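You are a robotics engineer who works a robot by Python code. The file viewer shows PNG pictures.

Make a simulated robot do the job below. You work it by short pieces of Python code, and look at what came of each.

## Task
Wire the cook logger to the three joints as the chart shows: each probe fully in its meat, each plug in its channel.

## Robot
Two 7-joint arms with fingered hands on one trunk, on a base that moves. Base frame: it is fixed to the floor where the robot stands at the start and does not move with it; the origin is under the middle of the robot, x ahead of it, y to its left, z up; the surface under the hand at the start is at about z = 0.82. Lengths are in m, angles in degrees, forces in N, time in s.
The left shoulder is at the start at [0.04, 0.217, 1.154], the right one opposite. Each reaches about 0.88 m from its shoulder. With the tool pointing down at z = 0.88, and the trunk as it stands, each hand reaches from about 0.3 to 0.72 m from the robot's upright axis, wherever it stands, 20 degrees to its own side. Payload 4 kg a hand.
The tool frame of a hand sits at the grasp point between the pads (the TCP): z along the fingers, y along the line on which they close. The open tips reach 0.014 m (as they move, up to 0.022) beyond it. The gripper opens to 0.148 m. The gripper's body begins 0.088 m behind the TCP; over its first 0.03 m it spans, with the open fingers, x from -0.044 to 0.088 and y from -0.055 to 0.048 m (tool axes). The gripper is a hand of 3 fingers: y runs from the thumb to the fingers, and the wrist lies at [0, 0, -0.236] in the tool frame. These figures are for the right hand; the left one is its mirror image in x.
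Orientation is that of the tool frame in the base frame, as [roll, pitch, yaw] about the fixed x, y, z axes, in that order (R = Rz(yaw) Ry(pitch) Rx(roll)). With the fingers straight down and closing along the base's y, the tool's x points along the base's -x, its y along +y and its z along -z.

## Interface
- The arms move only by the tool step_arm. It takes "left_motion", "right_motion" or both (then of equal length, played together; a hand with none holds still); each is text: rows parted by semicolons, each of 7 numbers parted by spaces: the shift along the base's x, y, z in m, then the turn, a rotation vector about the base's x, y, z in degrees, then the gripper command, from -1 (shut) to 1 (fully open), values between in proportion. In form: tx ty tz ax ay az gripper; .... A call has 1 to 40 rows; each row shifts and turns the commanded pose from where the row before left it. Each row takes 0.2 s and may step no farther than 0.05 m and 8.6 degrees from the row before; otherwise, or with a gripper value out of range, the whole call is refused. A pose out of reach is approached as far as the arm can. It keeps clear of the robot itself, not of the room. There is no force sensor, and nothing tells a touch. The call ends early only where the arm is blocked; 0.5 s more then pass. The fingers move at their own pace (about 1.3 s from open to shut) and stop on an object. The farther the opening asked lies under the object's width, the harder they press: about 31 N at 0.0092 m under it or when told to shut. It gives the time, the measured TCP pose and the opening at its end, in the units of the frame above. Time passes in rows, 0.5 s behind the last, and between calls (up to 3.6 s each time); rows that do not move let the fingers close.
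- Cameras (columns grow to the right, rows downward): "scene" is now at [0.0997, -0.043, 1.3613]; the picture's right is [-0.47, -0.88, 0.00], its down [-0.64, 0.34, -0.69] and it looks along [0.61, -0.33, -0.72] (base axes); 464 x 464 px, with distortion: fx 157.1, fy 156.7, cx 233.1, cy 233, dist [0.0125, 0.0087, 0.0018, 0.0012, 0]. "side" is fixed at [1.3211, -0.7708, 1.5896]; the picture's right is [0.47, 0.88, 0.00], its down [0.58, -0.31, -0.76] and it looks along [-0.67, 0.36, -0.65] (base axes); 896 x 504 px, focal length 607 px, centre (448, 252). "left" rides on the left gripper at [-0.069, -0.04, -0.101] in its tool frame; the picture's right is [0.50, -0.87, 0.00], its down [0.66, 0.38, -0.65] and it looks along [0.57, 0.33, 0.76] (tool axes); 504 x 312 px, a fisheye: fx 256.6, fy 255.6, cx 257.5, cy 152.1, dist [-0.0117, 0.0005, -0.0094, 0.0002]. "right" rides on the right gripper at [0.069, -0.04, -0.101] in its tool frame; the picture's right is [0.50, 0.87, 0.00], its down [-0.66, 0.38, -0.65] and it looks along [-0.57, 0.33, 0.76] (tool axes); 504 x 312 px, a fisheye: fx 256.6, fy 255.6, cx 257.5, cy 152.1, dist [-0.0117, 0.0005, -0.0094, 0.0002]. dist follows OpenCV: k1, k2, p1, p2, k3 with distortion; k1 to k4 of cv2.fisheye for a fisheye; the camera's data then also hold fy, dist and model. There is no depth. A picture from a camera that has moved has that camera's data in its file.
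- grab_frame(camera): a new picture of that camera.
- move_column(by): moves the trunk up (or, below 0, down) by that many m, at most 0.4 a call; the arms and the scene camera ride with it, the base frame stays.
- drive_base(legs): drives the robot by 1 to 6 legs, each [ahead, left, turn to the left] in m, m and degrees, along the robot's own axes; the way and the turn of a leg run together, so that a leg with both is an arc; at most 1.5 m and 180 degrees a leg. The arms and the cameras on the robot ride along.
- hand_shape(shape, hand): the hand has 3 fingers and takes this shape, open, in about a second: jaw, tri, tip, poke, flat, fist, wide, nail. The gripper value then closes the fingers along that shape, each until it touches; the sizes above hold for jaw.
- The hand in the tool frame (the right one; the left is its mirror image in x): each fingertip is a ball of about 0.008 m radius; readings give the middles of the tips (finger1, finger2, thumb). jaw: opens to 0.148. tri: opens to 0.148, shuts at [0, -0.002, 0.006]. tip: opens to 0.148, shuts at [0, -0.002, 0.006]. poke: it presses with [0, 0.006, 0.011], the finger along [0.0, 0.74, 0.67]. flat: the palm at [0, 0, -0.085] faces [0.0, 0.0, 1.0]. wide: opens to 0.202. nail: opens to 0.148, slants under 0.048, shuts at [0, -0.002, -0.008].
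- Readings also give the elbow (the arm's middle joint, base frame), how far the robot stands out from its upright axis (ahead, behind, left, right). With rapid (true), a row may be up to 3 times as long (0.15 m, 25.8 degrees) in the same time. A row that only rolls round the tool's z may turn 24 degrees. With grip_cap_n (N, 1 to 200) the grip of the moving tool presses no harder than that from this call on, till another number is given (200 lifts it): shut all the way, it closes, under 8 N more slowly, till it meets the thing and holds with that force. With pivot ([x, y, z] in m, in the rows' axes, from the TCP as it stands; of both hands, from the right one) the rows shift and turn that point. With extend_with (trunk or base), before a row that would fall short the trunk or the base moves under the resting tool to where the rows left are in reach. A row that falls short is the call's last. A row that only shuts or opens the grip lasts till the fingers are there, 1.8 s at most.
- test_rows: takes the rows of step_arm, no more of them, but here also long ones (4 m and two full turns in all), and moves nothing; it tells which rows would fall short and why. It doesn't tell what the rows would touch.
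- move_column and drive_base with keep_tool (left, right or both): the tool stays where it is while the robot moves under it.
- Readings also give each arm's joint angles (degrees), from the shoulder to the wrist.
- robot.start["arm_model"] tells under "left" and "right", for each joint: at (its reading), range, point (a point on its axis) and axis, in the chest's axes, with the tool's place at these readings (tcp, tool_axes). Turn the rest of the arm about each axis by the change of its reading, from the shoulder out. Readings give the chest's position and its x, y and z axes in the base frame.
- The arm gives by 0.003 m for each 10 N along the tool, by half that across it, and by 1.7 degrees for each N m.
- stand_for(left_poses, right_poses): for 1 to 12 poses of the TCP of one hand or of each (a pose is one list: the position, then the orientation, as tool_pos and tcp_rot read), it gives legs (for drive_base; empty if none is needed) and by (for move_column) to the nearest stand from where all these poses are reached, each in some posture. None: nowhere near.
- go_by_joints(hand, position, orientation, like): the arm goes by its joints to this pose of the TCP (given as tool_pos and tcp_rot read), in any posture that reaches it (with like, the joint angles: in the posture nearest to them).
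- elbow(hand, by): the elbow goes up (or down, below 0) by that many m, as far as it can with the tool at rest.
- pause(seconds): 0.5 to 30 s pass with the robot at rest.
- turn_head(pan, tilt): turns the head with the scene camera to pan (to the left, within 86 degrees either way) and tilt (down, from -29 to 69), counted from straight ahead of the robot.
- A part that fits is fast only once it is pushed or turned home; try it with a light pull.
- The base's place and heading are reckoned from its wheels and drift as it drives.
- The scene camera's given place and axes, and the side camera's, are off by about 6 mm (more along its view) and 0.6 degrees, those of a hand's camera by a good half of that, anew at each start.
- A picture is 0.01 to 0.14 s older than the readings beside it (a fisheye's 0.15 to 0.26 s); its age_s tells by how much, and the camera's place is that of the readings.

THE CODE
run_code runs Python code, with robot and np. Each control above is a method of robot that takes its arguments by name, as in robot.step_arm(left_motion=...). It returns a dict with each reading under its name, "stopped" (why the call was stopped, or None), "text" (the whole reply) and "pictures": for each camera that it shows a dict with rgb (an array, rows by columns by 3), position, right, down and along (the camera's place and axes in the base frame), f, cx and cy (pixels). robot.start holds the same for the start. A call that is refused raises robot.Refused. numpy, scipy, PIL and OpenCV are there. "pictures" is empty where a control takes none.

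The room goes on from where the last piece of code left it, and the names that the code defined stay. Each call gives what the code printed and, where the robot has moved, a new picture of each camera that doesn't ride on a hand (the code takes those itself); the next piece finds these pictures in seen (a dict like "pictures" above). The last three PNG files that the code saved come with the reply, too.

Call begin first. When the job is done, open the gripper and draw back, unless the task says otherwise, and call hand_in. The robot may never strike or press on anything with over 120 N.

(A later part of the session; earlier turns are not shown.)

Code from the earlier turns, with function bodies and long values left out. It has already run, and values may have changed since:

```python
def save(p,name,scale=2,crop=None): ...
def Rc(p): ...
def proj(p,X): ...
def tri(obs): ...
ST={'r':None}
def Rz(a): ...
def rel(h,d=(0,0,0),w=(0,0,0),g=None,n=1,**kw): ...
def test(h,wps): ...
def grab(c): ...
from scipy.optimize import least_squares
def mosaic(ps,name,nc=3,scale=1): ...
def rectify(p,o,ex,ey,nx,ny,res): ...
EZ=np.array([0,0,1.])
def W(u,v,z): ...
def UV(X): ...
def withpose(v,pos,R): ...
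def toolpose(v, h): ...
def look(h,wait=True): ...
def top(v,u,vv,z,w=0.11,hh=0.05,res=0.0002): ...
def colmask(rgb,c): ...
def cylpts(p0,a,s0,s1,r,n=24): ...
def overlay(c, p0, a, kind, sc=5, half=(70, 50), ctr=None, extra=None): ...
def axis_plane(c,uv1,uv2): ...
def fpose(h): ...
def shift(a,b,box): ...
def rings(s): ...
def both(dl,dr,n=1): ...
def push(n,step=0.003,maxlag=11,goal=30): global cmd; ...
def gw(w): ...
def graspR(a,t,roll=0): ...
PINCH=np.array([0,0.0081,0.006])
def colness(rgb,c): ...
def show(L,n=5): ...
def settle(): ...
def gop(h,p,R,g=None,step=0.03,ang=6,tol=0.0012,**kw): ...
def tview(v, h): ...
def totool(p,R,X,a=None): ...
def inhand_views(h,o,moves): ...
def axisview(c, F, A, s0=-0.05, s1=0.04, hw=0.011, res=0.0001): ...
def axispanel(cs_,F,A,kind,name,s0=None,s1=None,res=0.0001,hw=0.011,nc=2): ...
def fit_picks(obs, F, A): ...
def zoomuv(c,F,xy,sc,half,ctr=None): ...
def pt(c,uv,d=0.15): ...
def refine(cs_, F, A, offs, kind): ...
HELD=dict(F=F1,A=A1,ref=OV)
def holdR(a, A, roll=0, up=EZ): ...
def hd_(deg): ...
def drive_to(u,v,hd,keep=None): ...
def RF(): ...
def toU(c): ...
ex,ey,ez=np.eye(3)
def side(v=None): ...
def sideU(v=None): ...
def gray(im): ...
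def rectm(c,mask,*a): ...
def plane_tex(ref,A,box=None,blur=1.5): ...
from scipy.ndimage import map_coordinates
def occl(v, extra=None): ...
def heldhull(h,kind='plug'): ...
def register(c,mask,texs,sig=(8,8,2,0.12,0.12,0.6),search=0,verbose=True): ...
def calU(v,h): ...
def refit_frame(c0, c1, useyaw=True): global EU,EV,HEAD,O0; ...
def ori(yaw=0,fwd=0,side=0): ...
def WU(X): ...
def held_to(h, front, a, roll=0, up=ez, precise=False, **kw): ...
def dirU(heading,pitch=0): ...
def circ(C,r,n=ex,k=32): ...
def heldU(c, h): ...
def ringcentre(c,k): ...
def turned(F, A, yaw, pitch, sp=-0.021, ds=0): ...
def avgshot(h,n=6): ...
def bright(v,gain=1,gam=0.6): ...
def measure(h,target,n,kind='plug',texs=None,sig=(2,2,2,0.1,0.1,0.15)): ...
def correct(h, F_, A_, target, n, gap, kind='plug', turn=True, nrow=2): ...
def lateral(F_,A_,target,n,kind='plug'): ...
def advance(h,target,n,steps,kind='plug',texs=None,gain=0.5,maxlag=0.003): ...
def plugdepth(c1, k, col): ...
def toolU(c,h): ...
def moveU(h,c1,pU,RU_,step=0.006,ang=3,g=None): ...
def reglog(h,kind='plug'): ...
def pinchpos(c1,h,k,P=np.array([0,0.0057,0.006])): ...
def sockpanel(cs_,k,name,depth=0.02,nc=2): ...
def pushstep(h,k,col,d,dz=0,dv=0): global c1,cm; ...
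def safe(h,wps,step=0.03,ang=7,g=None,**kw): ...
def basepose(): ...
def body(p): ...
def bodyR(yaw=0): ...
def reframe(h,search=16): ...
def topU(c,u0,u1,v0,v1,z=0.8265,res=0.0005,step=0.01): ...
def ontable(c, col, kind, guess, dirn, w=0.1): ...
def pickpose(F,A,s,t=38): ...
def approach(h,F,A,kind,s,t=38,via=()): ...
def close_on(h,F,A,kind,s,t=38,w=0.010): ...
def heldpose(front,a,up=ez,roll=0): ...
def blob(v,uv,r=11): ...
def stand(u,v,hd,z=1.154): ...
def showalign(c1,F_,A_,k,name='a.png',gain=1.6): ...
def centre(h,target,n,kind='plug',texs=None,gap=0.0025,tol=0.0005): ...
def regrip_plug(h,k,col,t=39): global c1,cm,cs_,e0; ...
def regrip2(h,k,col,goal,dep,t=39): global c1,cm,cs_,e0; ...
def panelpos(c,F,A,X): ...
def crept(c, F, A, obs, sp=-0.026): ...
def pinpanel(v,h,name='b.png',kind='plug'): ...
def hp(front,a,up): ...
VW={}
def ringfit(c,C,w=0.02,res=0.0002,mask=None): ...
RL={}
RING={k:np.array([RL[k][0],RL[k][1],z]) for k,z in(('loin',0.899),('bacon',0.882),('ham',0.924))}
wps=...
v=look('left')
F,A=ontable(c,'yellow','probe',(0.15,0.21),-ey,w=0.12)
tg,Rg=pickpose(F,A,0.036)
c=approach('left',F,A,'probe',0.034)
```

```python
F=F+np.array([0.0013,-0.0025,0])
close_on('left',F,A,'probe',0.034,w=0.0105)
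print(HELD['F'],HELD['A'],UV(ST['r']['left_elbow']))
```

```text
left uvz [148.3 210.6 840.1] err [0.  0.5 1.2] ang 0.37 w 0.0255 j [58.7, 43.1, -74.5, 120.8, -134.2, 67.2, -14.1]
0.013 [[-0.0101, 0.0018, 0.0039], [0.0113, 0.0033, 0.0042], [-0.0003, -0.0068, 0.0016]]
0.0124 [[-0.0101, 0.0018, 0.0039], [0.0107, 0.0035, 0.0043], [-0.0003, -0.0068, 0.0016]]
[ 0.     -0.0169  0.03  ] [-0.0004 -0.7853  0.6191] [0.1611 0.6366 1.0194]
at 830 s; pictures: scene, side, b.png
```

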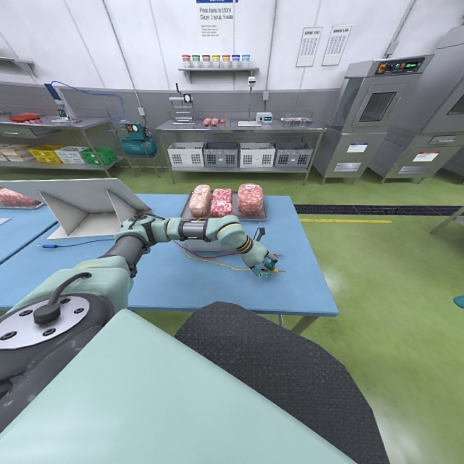

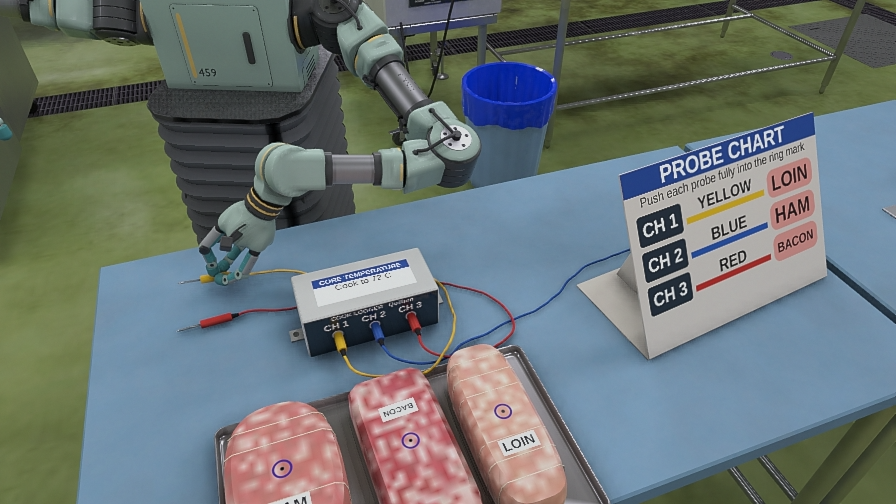

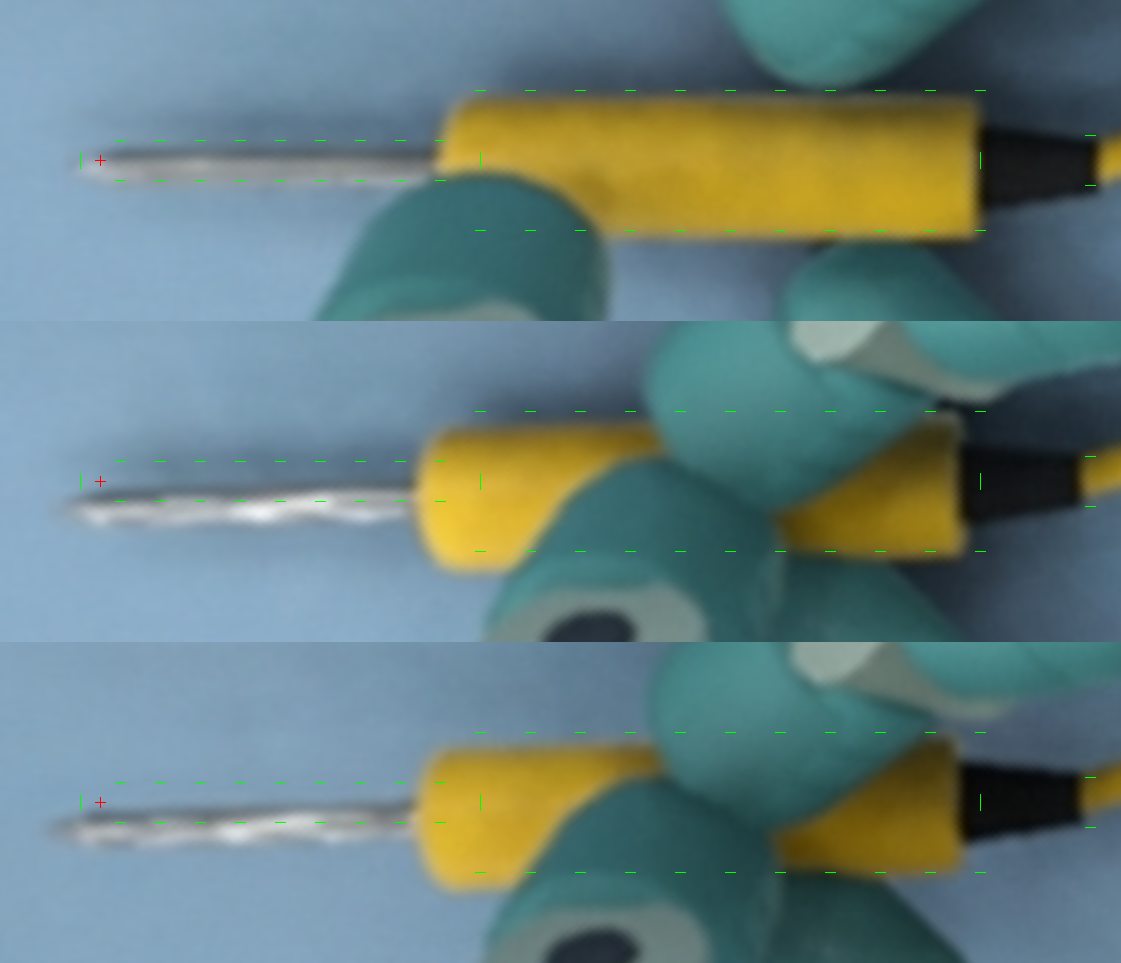

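```python
rel('left',(0,0,-0.02),n=5);settle();rel('left',g=gw(0.026));settle()
p,R=fpose('left');print(UV(p))
c=calU(grab('left'),'left');axispanel([c],F,A,'probe','b.png',nc=1,hw=0.02)
tg,Rg=pickpose(F,A,0.034);print(UV(tg),PINCH)
```

```text
[0.1482 0.2094 0.8395]
[0.1482 0.21   0.8377] [0.     0.0081 0.006 ]
at 833 s; pictures: scene, side, b.png
```

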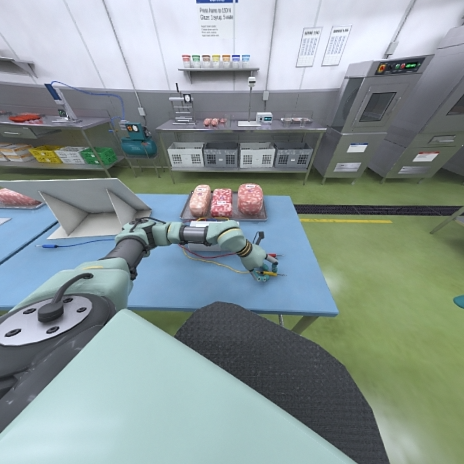

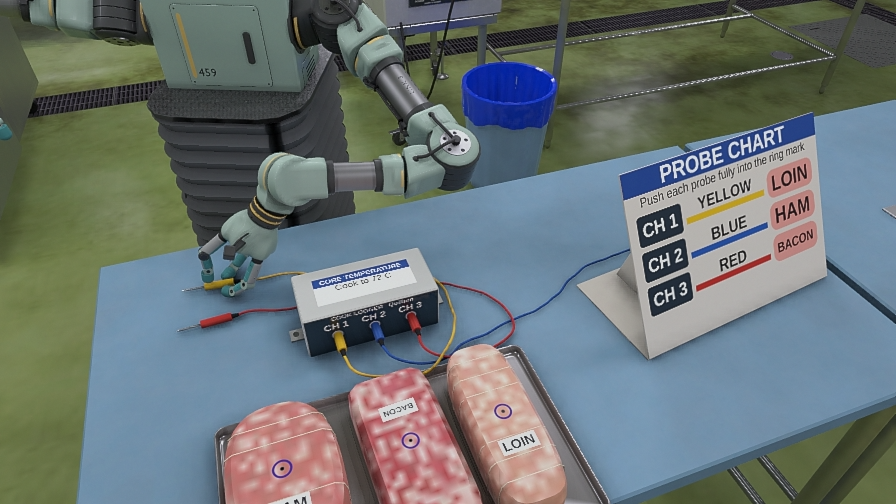

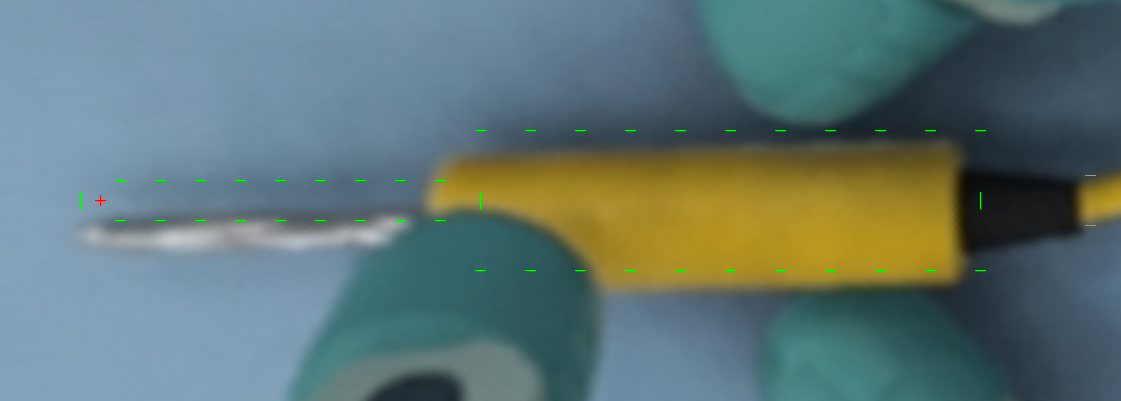

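```python
def close2(h,F,A,kind,s,t=38,w=0.0105,dz=0.0003):
    tg,Rg=pickpose(F,A,s,t)
    gop(h,tg+0.001*EZ,Rg,step=0.006,tol=0.0009);p_,R_=fpose(h);d=tg+dz*EZ-p_
    rel(h,d*np.array([0.5,0.5,1]),n=2);settle();v0=grab(h);p_,R_=toolpose(v0,h);print('closing at',((UV(p_)-UV(tg))*1000).round(1));F0,A0=totool(p_,R_,WU(F),RF()@A)
    r=rel(h,g=gw(w));r=rel(h);r=settle();print(r[h+'_width'],r[h+'_fingertips']);a=grab(h)
    r=rel(h,(0,0,0.02),n=5);r=settle();print(r[h+'_width'],r[h+'_fingertips']);b=grab(h)
    HELD.update(F=F0,A=A0,hand=h,kind=kind)
    axispanel([tview(x,h) for x in(v0,a,b)],F0,A0,kind,'b.png',nc=1,hw=0.016)
F=F+np.array([-0.0027,-0.001,0]);A=Rz(-1.6)@A
close2('left',F,A,'probe',0.034);print(HELD['F'],HELD['A'])
```

```text
left uvz [144.5 208.3 840.1] err [-1.9 -0.7  1.4] ang 0.06 w 0.0266 j [59.2, 42.6, -74.7, 120.1, -132.4, 67.5, -16.2]
closing at [-0.3  0.5  1.7]
0.0151 [[-0.0102, 0.0007, 0.0034], [0.012, 0.0004, 0.0033], [0.0005, -0.005, 0.0003]]
0.0147 [[-0.0108, 0.0013, 0.0017], [0.0106, 0.001, 0.0031], [0.0005, -0.005, 0.0003]]
[-0.0004 -0.0173  0.0294] [-0.0019 -0.7867  0.6173]
at 842 s; pictures: scene, side, b.png
```

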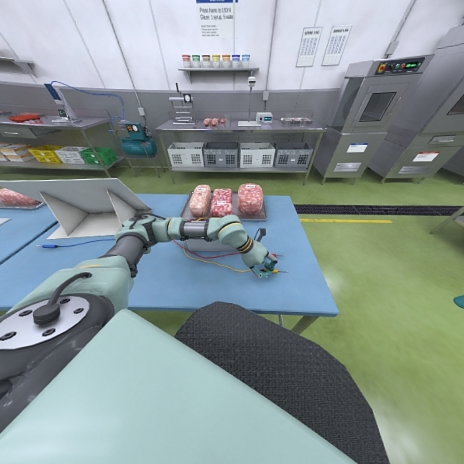

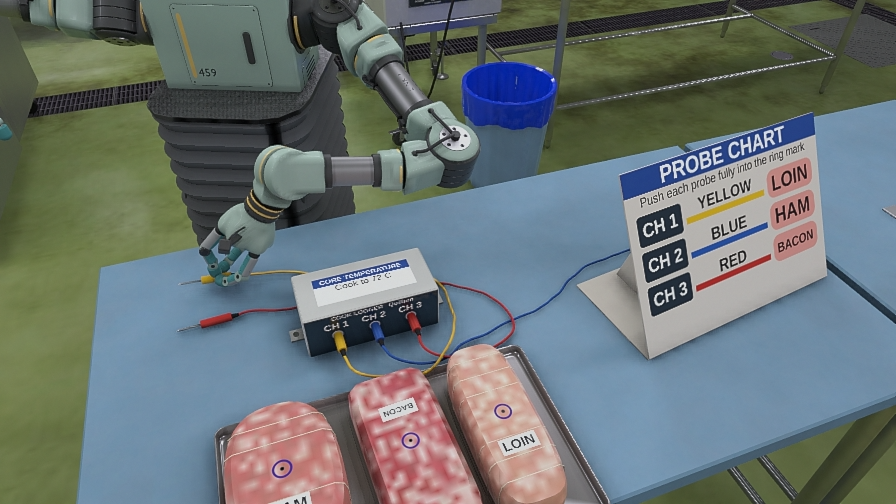

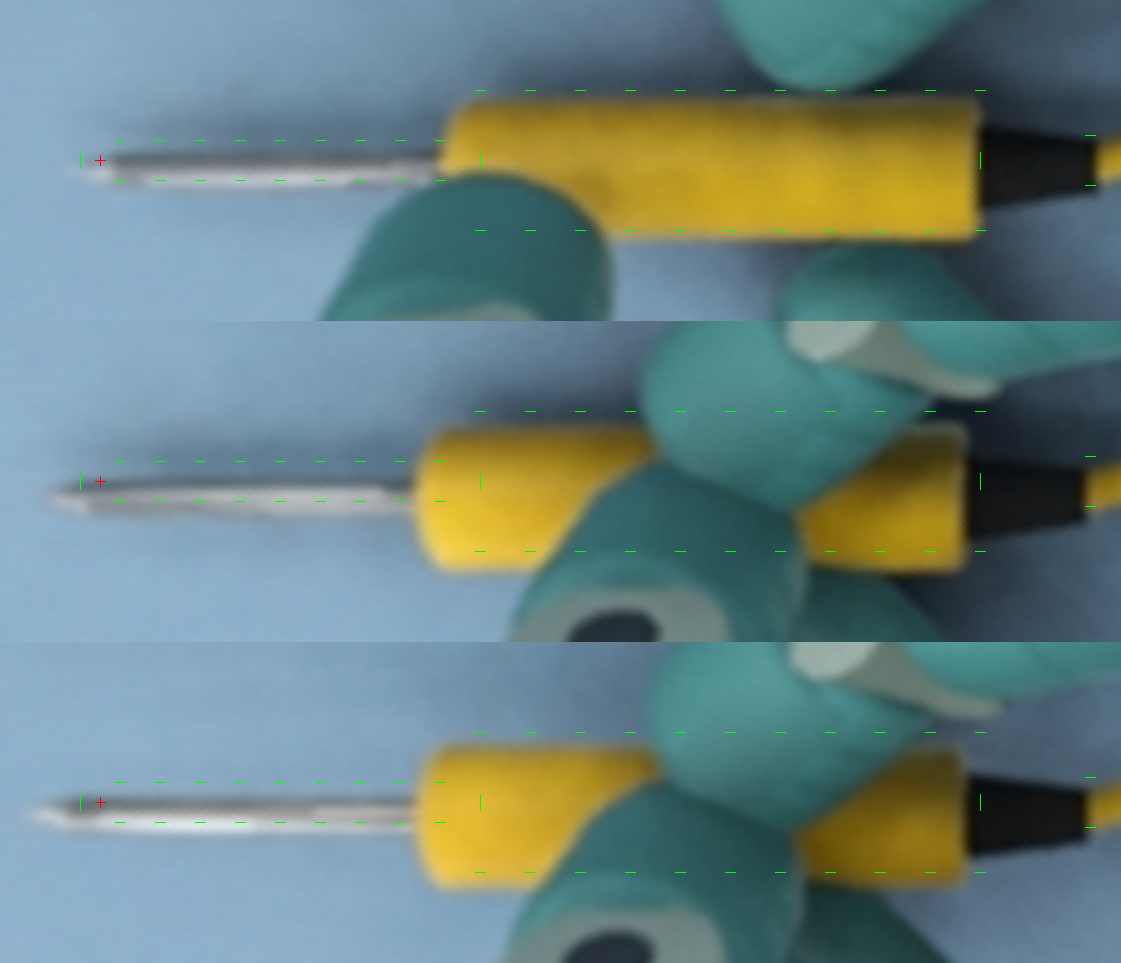

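```python
HELD['F'],HELD['A']=turned(HELD['F'],HELD['A'],-1.0,2.0,sp=-0.032,ds=0.002)
sx=np.array([1.,0,0]);upT=np.array([0,-0.6,-0.8]);HELD['F']=HELD['F']+0.0015*upT+0.0007*sx
def hpp(front,heading,pitch):
    a=dirU(heading,pitch);up=dirU(heading,pitch-90);return heldpose(front,a,up)
wps=[hpp([0.145,0.22,0.90],-94,10),hpp([0.15,0.32,0.96],-95,30),hpp([0.16,0.44,0.98],-100,50),hpp([0.20,0.56,0.99],-120,65),hpp([0.30,0.64,0.99],-145,75),hpp([0.43,0.65,0.99],-170,85),hpp([0.54,0.60,0.98],-180,90),hpp(RING['loin']+0.06*ez,-180,90)]
print(test('left',wps))
print(safe('left',wps[:3],step=0.02,ang=5))
v=look('left');save(v,'a.png',2);pinpanel(v,'left',kind='probe')
```

```text
every row is in reach
left fingertips at the last pose, as now bent (base frame): [[0.944, -0.487, 0.993], [0.947, -0.465, 0.993], [0.94, -0.475, 0.989]]
left [0.16  0.451 1.014] [111.7, 51.3, -98.4, 127.3, -121.0, 128.6, -50.1]
True
at 848 s; pictures: scene, side, a.png, b.png
```

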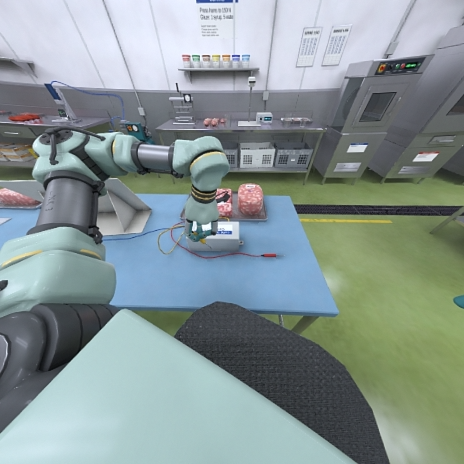

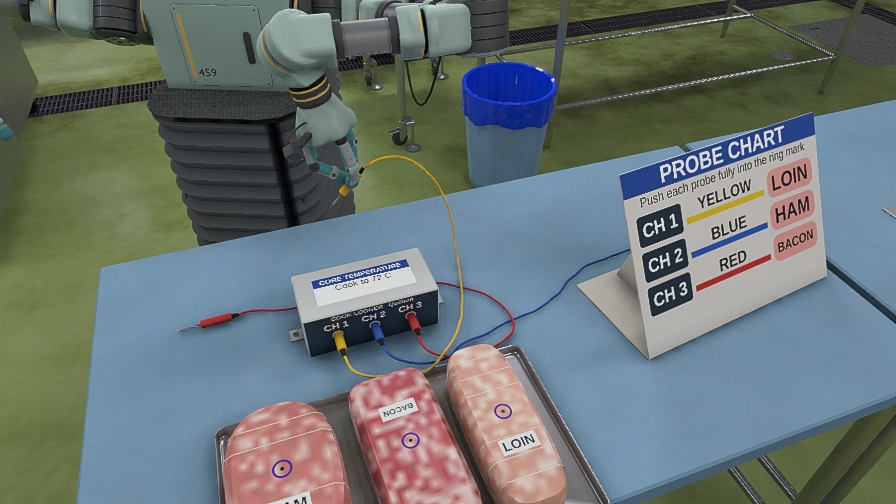

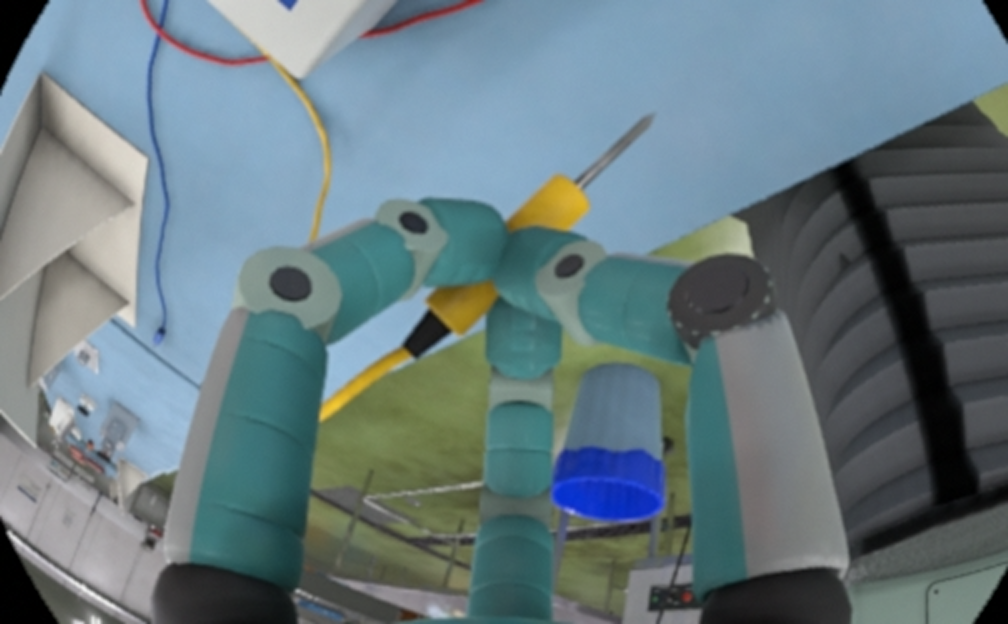

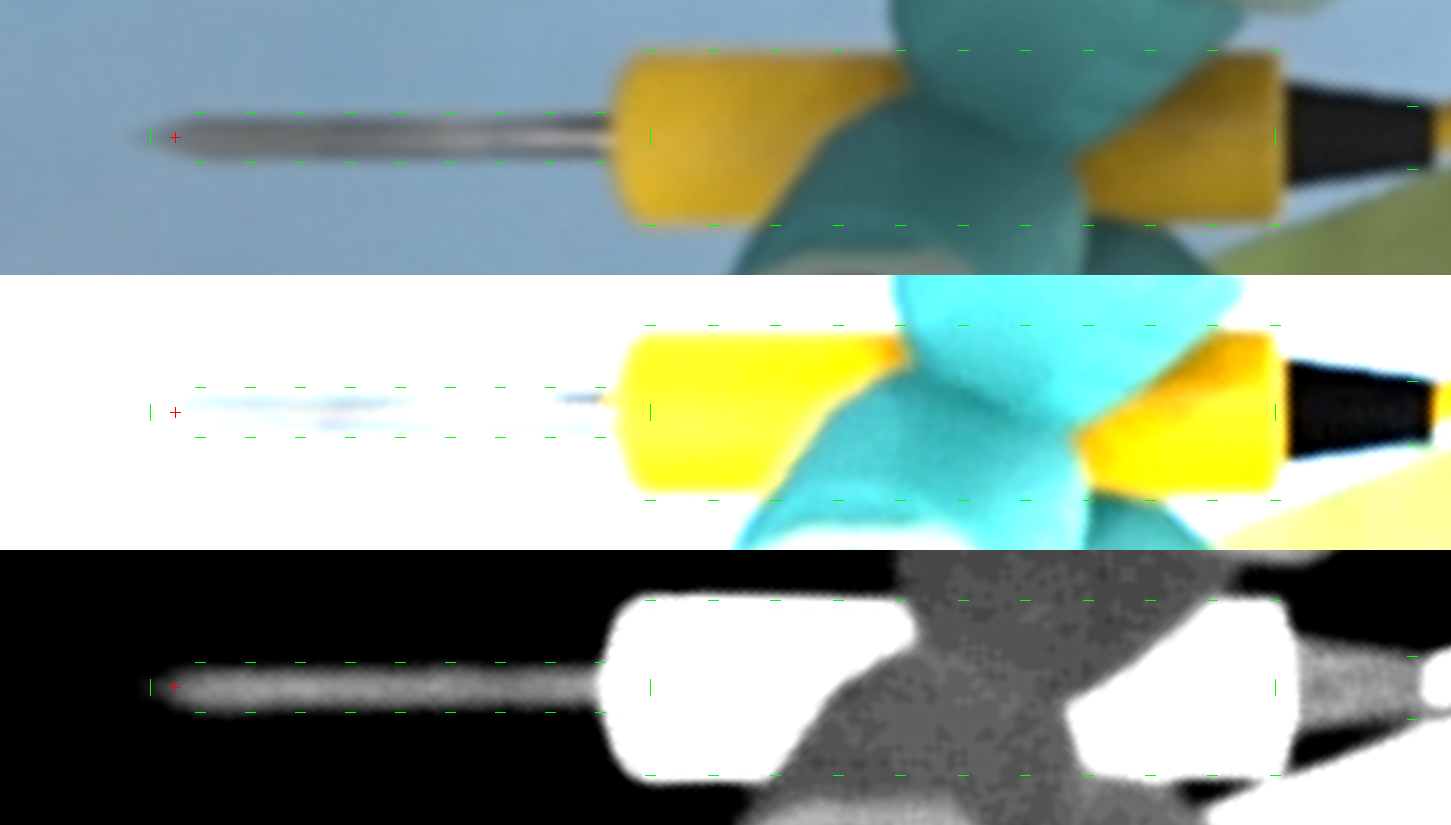

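```python
wps2=[hpp([0.20,0.53,0.99],-120,65),hpp([0.30,0.58,0.99],-145,75)]
print(safe('left',wps2,step=0.02,ang=5));settle();save(sideU(),'b.png',1.5,(250,0,896,504))
print(safe('left',[hpp([0.43,0.58,0.99],-170,85),hpp([0.52,0.565,0.98],-180,90)],step=0.02,ang=5))
v=look('left');save(v,'a.png',2)
```

```text
left [0.297 0.579 1.024] [133.0, 63.6, -131.9, 128.6, -151.3, 116.4, -103.3]
True
left [0.509 0.567 1.016] [115.0, 65.1, -124.5, 95.7, -149.6, 58.6, -122.1]
True
at 857 s; pictures: scene, side, b.png, a.png
```

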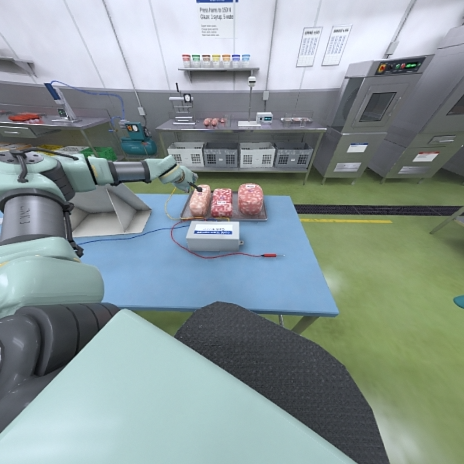

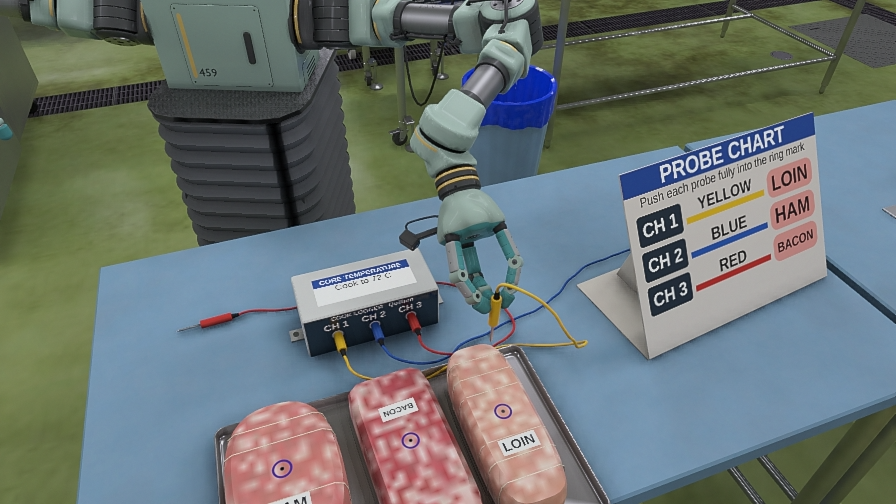

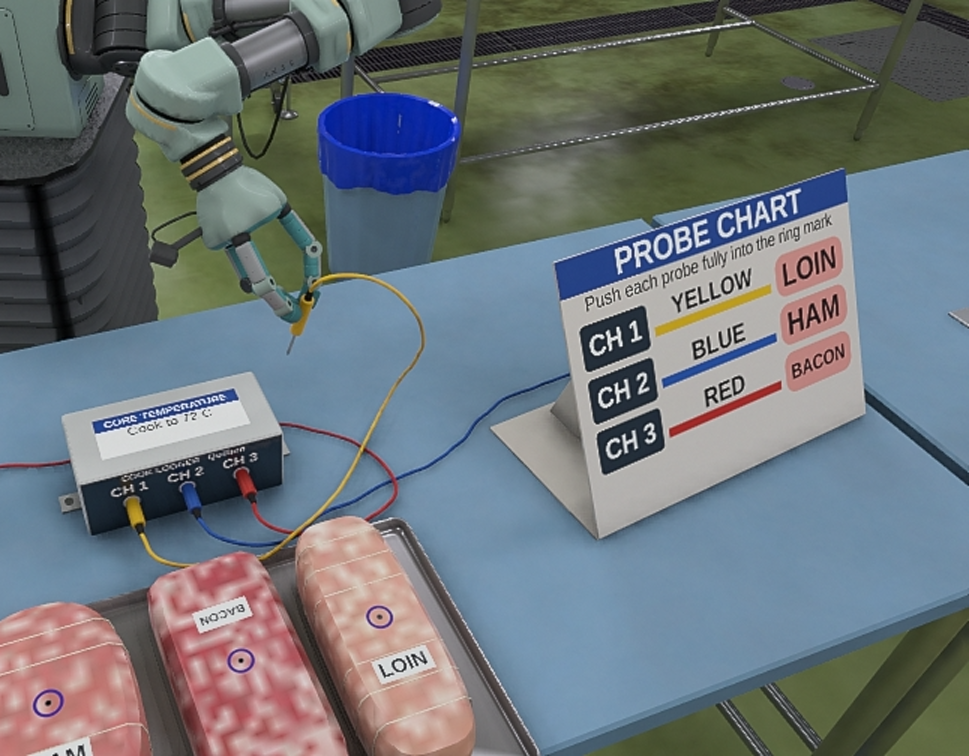

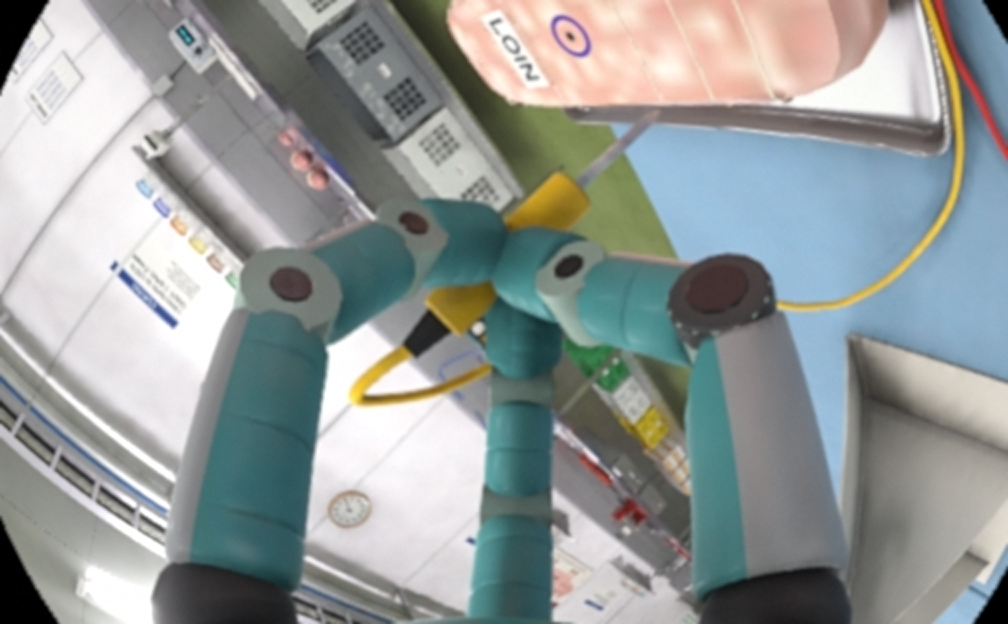

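```python
def sideavg(n=8):
    vs=[robot.grab_frame(camera='side')['pictures']['side'] for i in range(n)];v=dict(vs[-1]);v['rgb']=np.mean([x['rgb'] for x in vs],0).round().astype(np.uint8);return sideU(v)
def onring(c,k,mask=None):
    q=ringfit(c,RING[k],mask=mask)
    return withpose(c,c['position']+RING[k]-q[0],Rc(c)),(q[0]-RING[k])*1000,q[1]
S0=sideavg();SOFF={}
for k in RING:
    _,SOFF[k],r_=onring(S0,k);print(k,SOFF[k].round(2),r_)
print(S0['position'])
print(safe('left',[hpp(RING['loin']+np.array([-0.02,0,0.07]),-180,90)],step=0.015))
gop('left',*hpp(RING['loin']+0.052*ez,-180,90),step=0.008)
def twoviews(h,k):
    v=avgshot(h,4);c,d,r_=onring(calU(v,h),k);s=sideavg();s=withpose(s,s['position']-SOFF[k]/1000,Rc(s));print('ring off',d.round(1),'r %.2f'%r_)
    return c,s,v
c,s,v=twoviews('left','loin');F_,A_=heldU(c,'left');print((F_-RING['loin'])*1000,A_)
axispanel([c,s],F_,A_,'probe','b.png',nc=1,hw=0.016,s1=0.065);save(s,'a.png',6,(440,310,570,440))
```

```text
loin [0.44 0.97 0.  ] 10.511699573763659
bacon [0.97 1.36 0.  ] 10.558528687310382
ham [0.42 0.73 0.  ] 10.570917362063978
[1.0134 0.3282 1.5897]
left [0.568 0.549 1.001] [107.6, 56.3, -121.8, 78.7, -141.7, 49.2, -124.0]
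True
left uvz [587.7 551.6 984.9] err [-0.3  0.4  0.5] ang 0.10 w 0.0148 j [103.9, 53.8, -120.8, 71.9, -138.5, 44.7, -125.1]
ring off [-0.1 -0.   0. ] r 10.56
[-0.2701  0.4691 52.5113] [-0.001   0.0009 -1.    ]
at 862 s; pictures: scene, side, b.png, a.png
```

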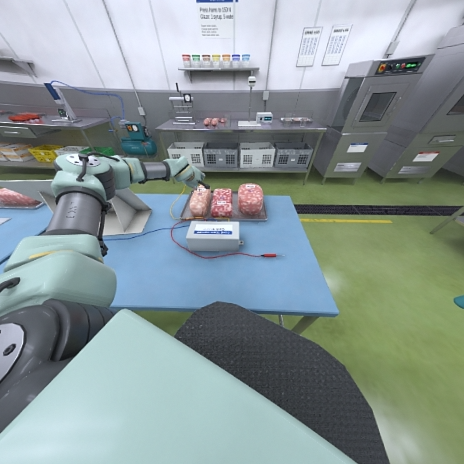

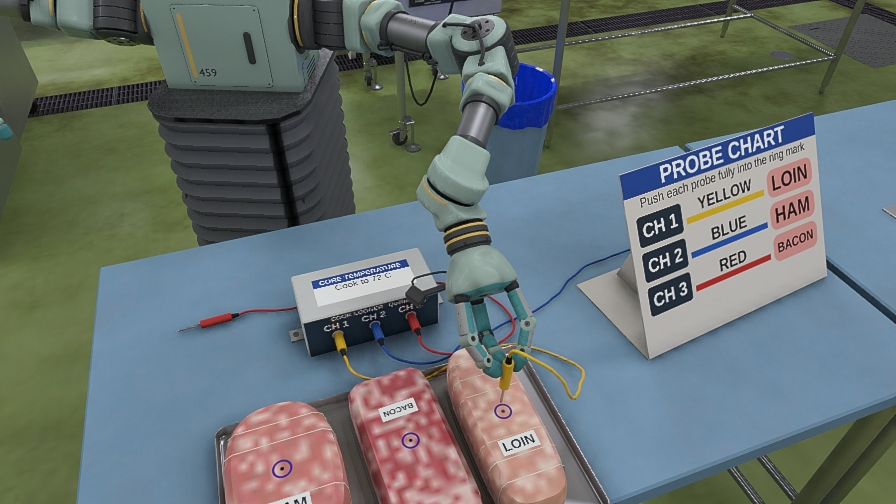

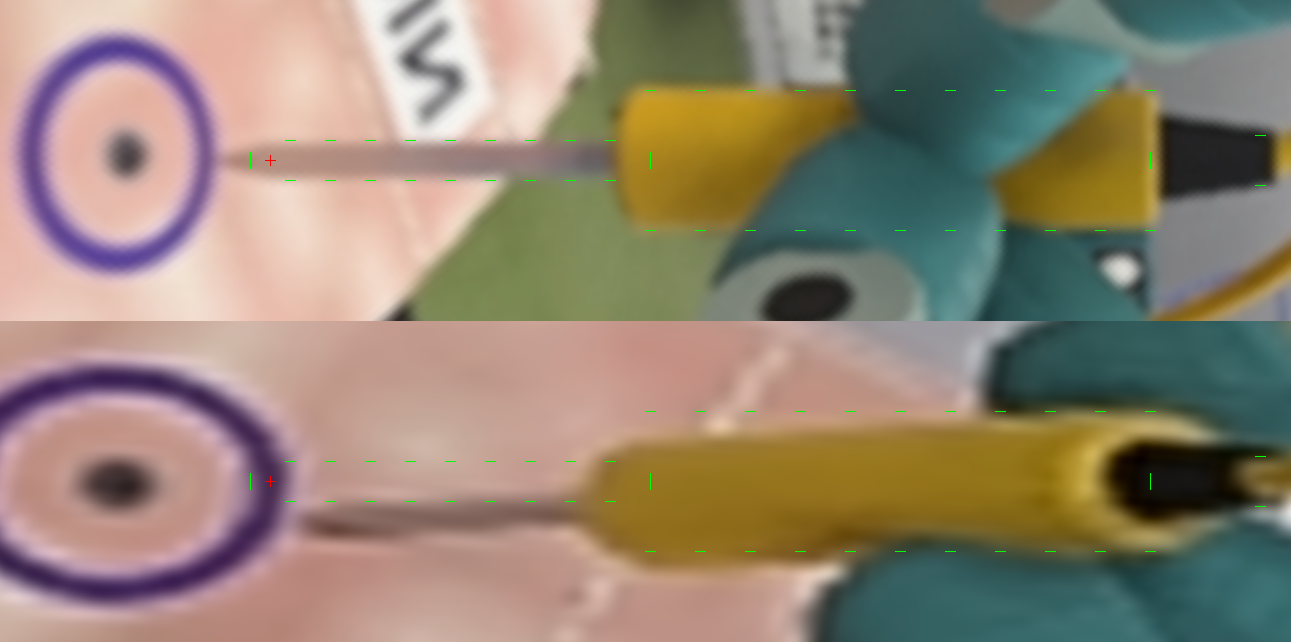

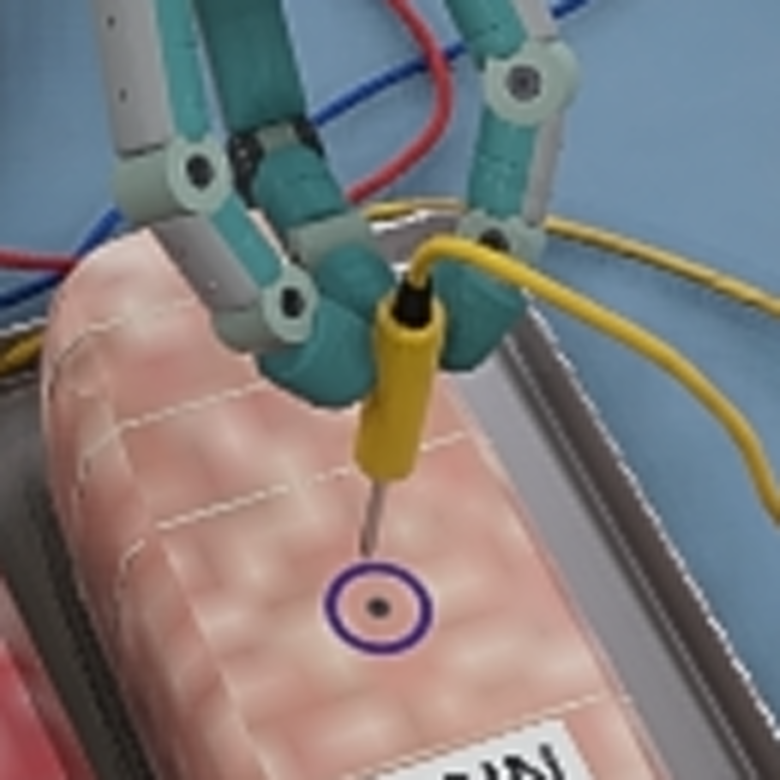

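```python
def setheld(c,h,F,A):
    p,R=toolU(c,h);HELD['F']=R.T@(F-p);HELD['A']=R.T@A;print('held',HELD['F'],HELD['A'])
offs=[[(0.034,0.1,None),(0.008,0.0,None),(-0.004,-0.2,None),(-0.055,-0.3,-0.8)],[(0.030,3.9,None),(0.010,3.0,None),(-0.004,2.2,None),(-0.052,0.1,None)]]
F2,A2=refine([c,s],F_,A_,offs,'probe');print((F2-RING['loin'])*1000,np.degrees(A2))
axispanel([c,s],F2,A2,'probe','b.png',nc=1,hw=0.016,s1=0.065);setheld(c,'left',F2,A2)
```

```text
resid [0.08 0.13 0.3  0.   0.   0.09 0.02 0.05 0.1  0.03]
[-2.6011 -0.9595 53.3925] [ -2.9243  -1.292  -57.2065]
held [-0.0017 -0.0211  0.0261] [-0.0435 -0.8354  0.548 ]
at 862 s; pictures: b.png
```

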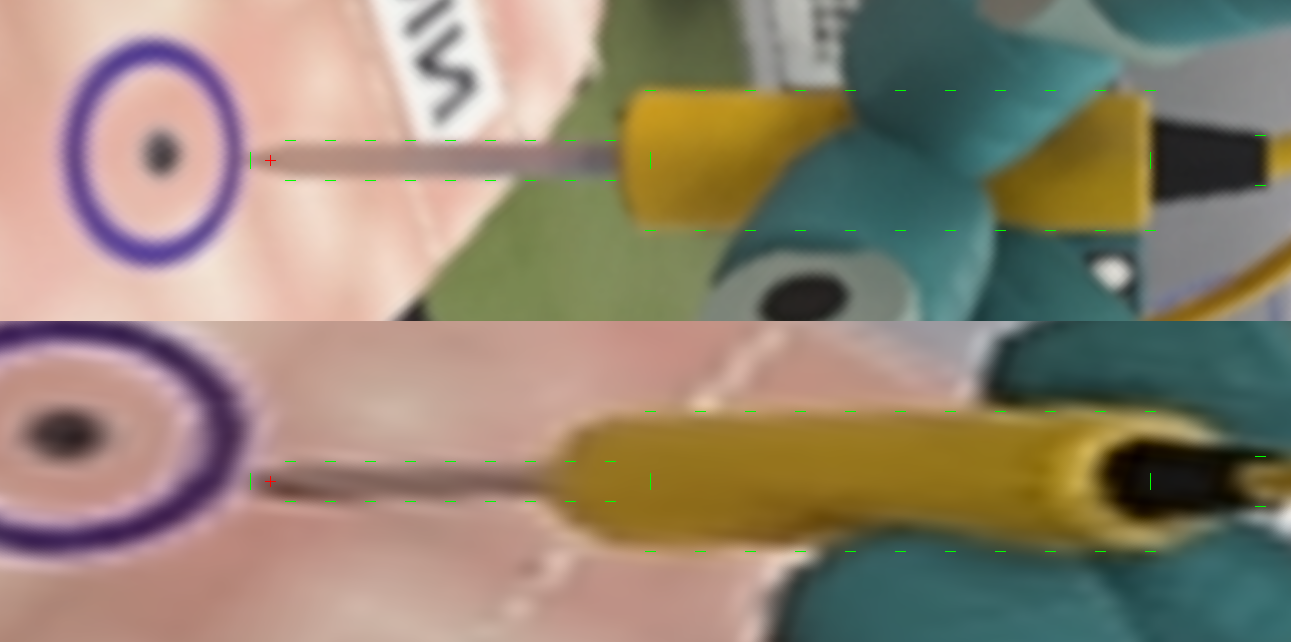

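```python
def pstate(h,k):
    c,s,v=twoviews(h,k);F_,A_=heldU(c,h);tip=F_+A_*0.04-RING[k];print('tip',(tip*1000).round(2),'tilt',np.degrees(A_[:2]).round(2));return c,s,F_,A_
correct('left',F2,A2,RING['loin'],ez,0.005,kind='probe',nrow=3)
for i in range(4):
    c,s,F_,A_=pstate('left','loin');e=F_+A_*0.04-RING['loin']-0.003*ez
    if np.linalg.norm(e[:2])<0.0004: break
    rel('left',RF()@(-0.8*e),n=2);settle()
axispanel([c,s],F_,A_,'probe','b.png',nc=1,hw=0.016,s1=0.065)
```

```text
ring off [0.6 0.3 0. ] r 10.61
tip [-0.25 -1.62  5.31] tilt [-0.12 -0.18]
ring off [ 0.5 -0.8  0. ] r 10.58
tip [ 0.26 -0.69  3.42] tilt [-0.13 -0.23]
ring off [-0.7 -0.9  0. ] r 10.47
tip [0.82 0.59 2.78] tilt [-0.16 -0.22]
ring off [1.1 0.8 0. ] r 10.64
tip [-1.59 -0.66  4.62] tilt [-0.08 -0.16]
at 868 s; pictures: scene, side, b.png
```

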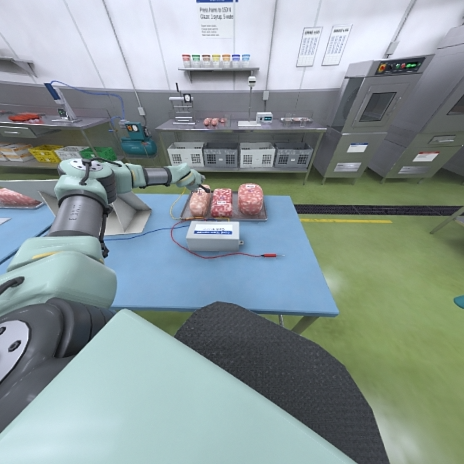

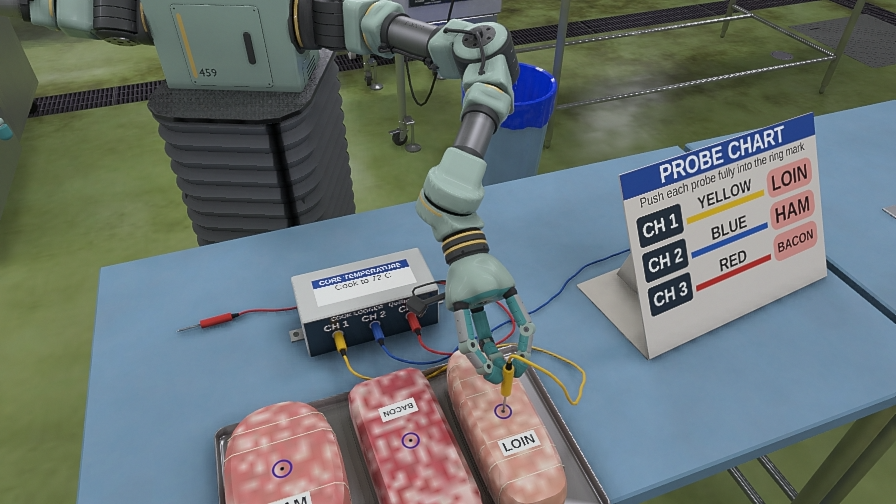

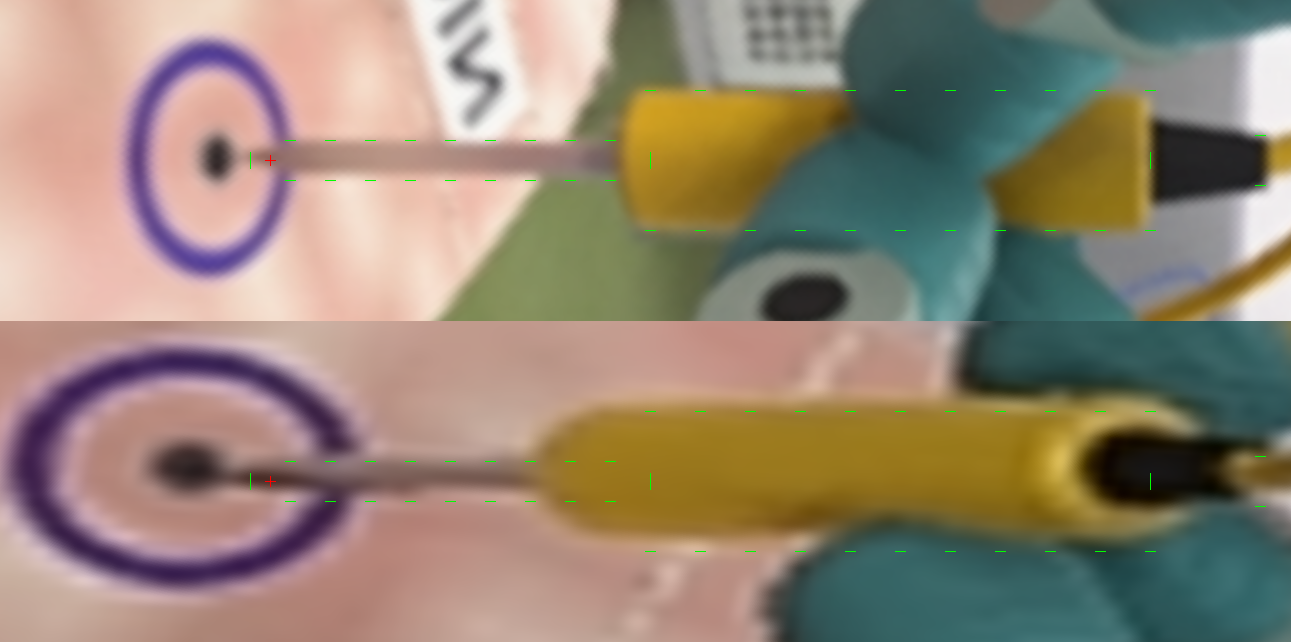

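```python
def sideoff(s,F,A,col,ss=(0.002,-0.016)):
    res=0.0002;hw=0.016;im,e=axisview(s,F,A,ss[1],ss[0],hw,res);m=colness(im,col).mean(1)
    if col=='red':
        f=im.astype(float);b=axisview(S0,F-(s['position']-S0['position']),A,ss[1],ss[0],hw,res)[0].astype(float);m=-(f[...,1]+f[...,2]).mean(1)/(f[...,0].mean(1)+20)
    t=np.arange(len(m))*res-hw
    def f(x): return x[2]+x[3]*(erf((t-x[0]/1000+x[1]/1000)/0.0015)-erf((t-x[0]/1000-x[1]/1000)/0.0015))/2-m
    o=least_squares(f,[0,6.8,np.median(m[:10]),m[len(m)//2]-np.median(m[:10])],loss='soft_l1',f_scale=0.03);return o.x[0]/1000,o.x[1],e
from scipy.special import erf
def pstate(h,k,col):
    c,s,v=twoviews(h,k);F_,A_=heldU(c,h);t,r_,e=sideoff(s,F_,A_,col);r=RING[k]-c['position'];r/=np.linalg.norm(r);lam=t/(r@e)
    c=withpose(c,c['position']+lam*r,Rc(c));F_=F_+lam*r
    tip=F_+A_*0.04-RING[k];print('  side off %.2f (r %.1f) tip'%(t*1000,r_),(tip*1000).round(2),'tilt',np.degrees(A_[:2]).round(2));return c,s,F_,A_
def pcentre(h,k,col,gap=0.002,tol=0.0005,n=5):
    for i in range(n):
        c,s,F_,A_=pstate(h,k,col);e=F_+A_*0.04-RING[k]-gap*ez
        if np.linalg.norm(e[:2])<tol or i==n-1: break
        rel(h,RF()@(-0.7*e),n=2);settle()
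    axispanel([c,s],F_,A_,'probe','b.png',nc=1,hw=0.016,s1=0.065);return c,s,F_,A_
c,s,F_,A_=pcentre('left','loin','yellow')
```

```text
ring off [-0.1 -0.1  0. ] r 10.48
  side off 0.64 (r 6.3) tip [-0.06  0.84  2.23] tilt [-0.17 -0.19]
ring off [ 0.6 -0.6  0. ] r 10.58
  side off -0.39 (r 6.3) tip [0.52 0.6  1.91] tilt [-0.12 -0.23]
ring off [-1.  -0.9  0. ] r 10.42
  side off 1.25 (r 6.3) tip [-0.01  0.12  1.41] tilt [-0.15 -0.17]
at 871 s; pictures: scene, side, b.png
```

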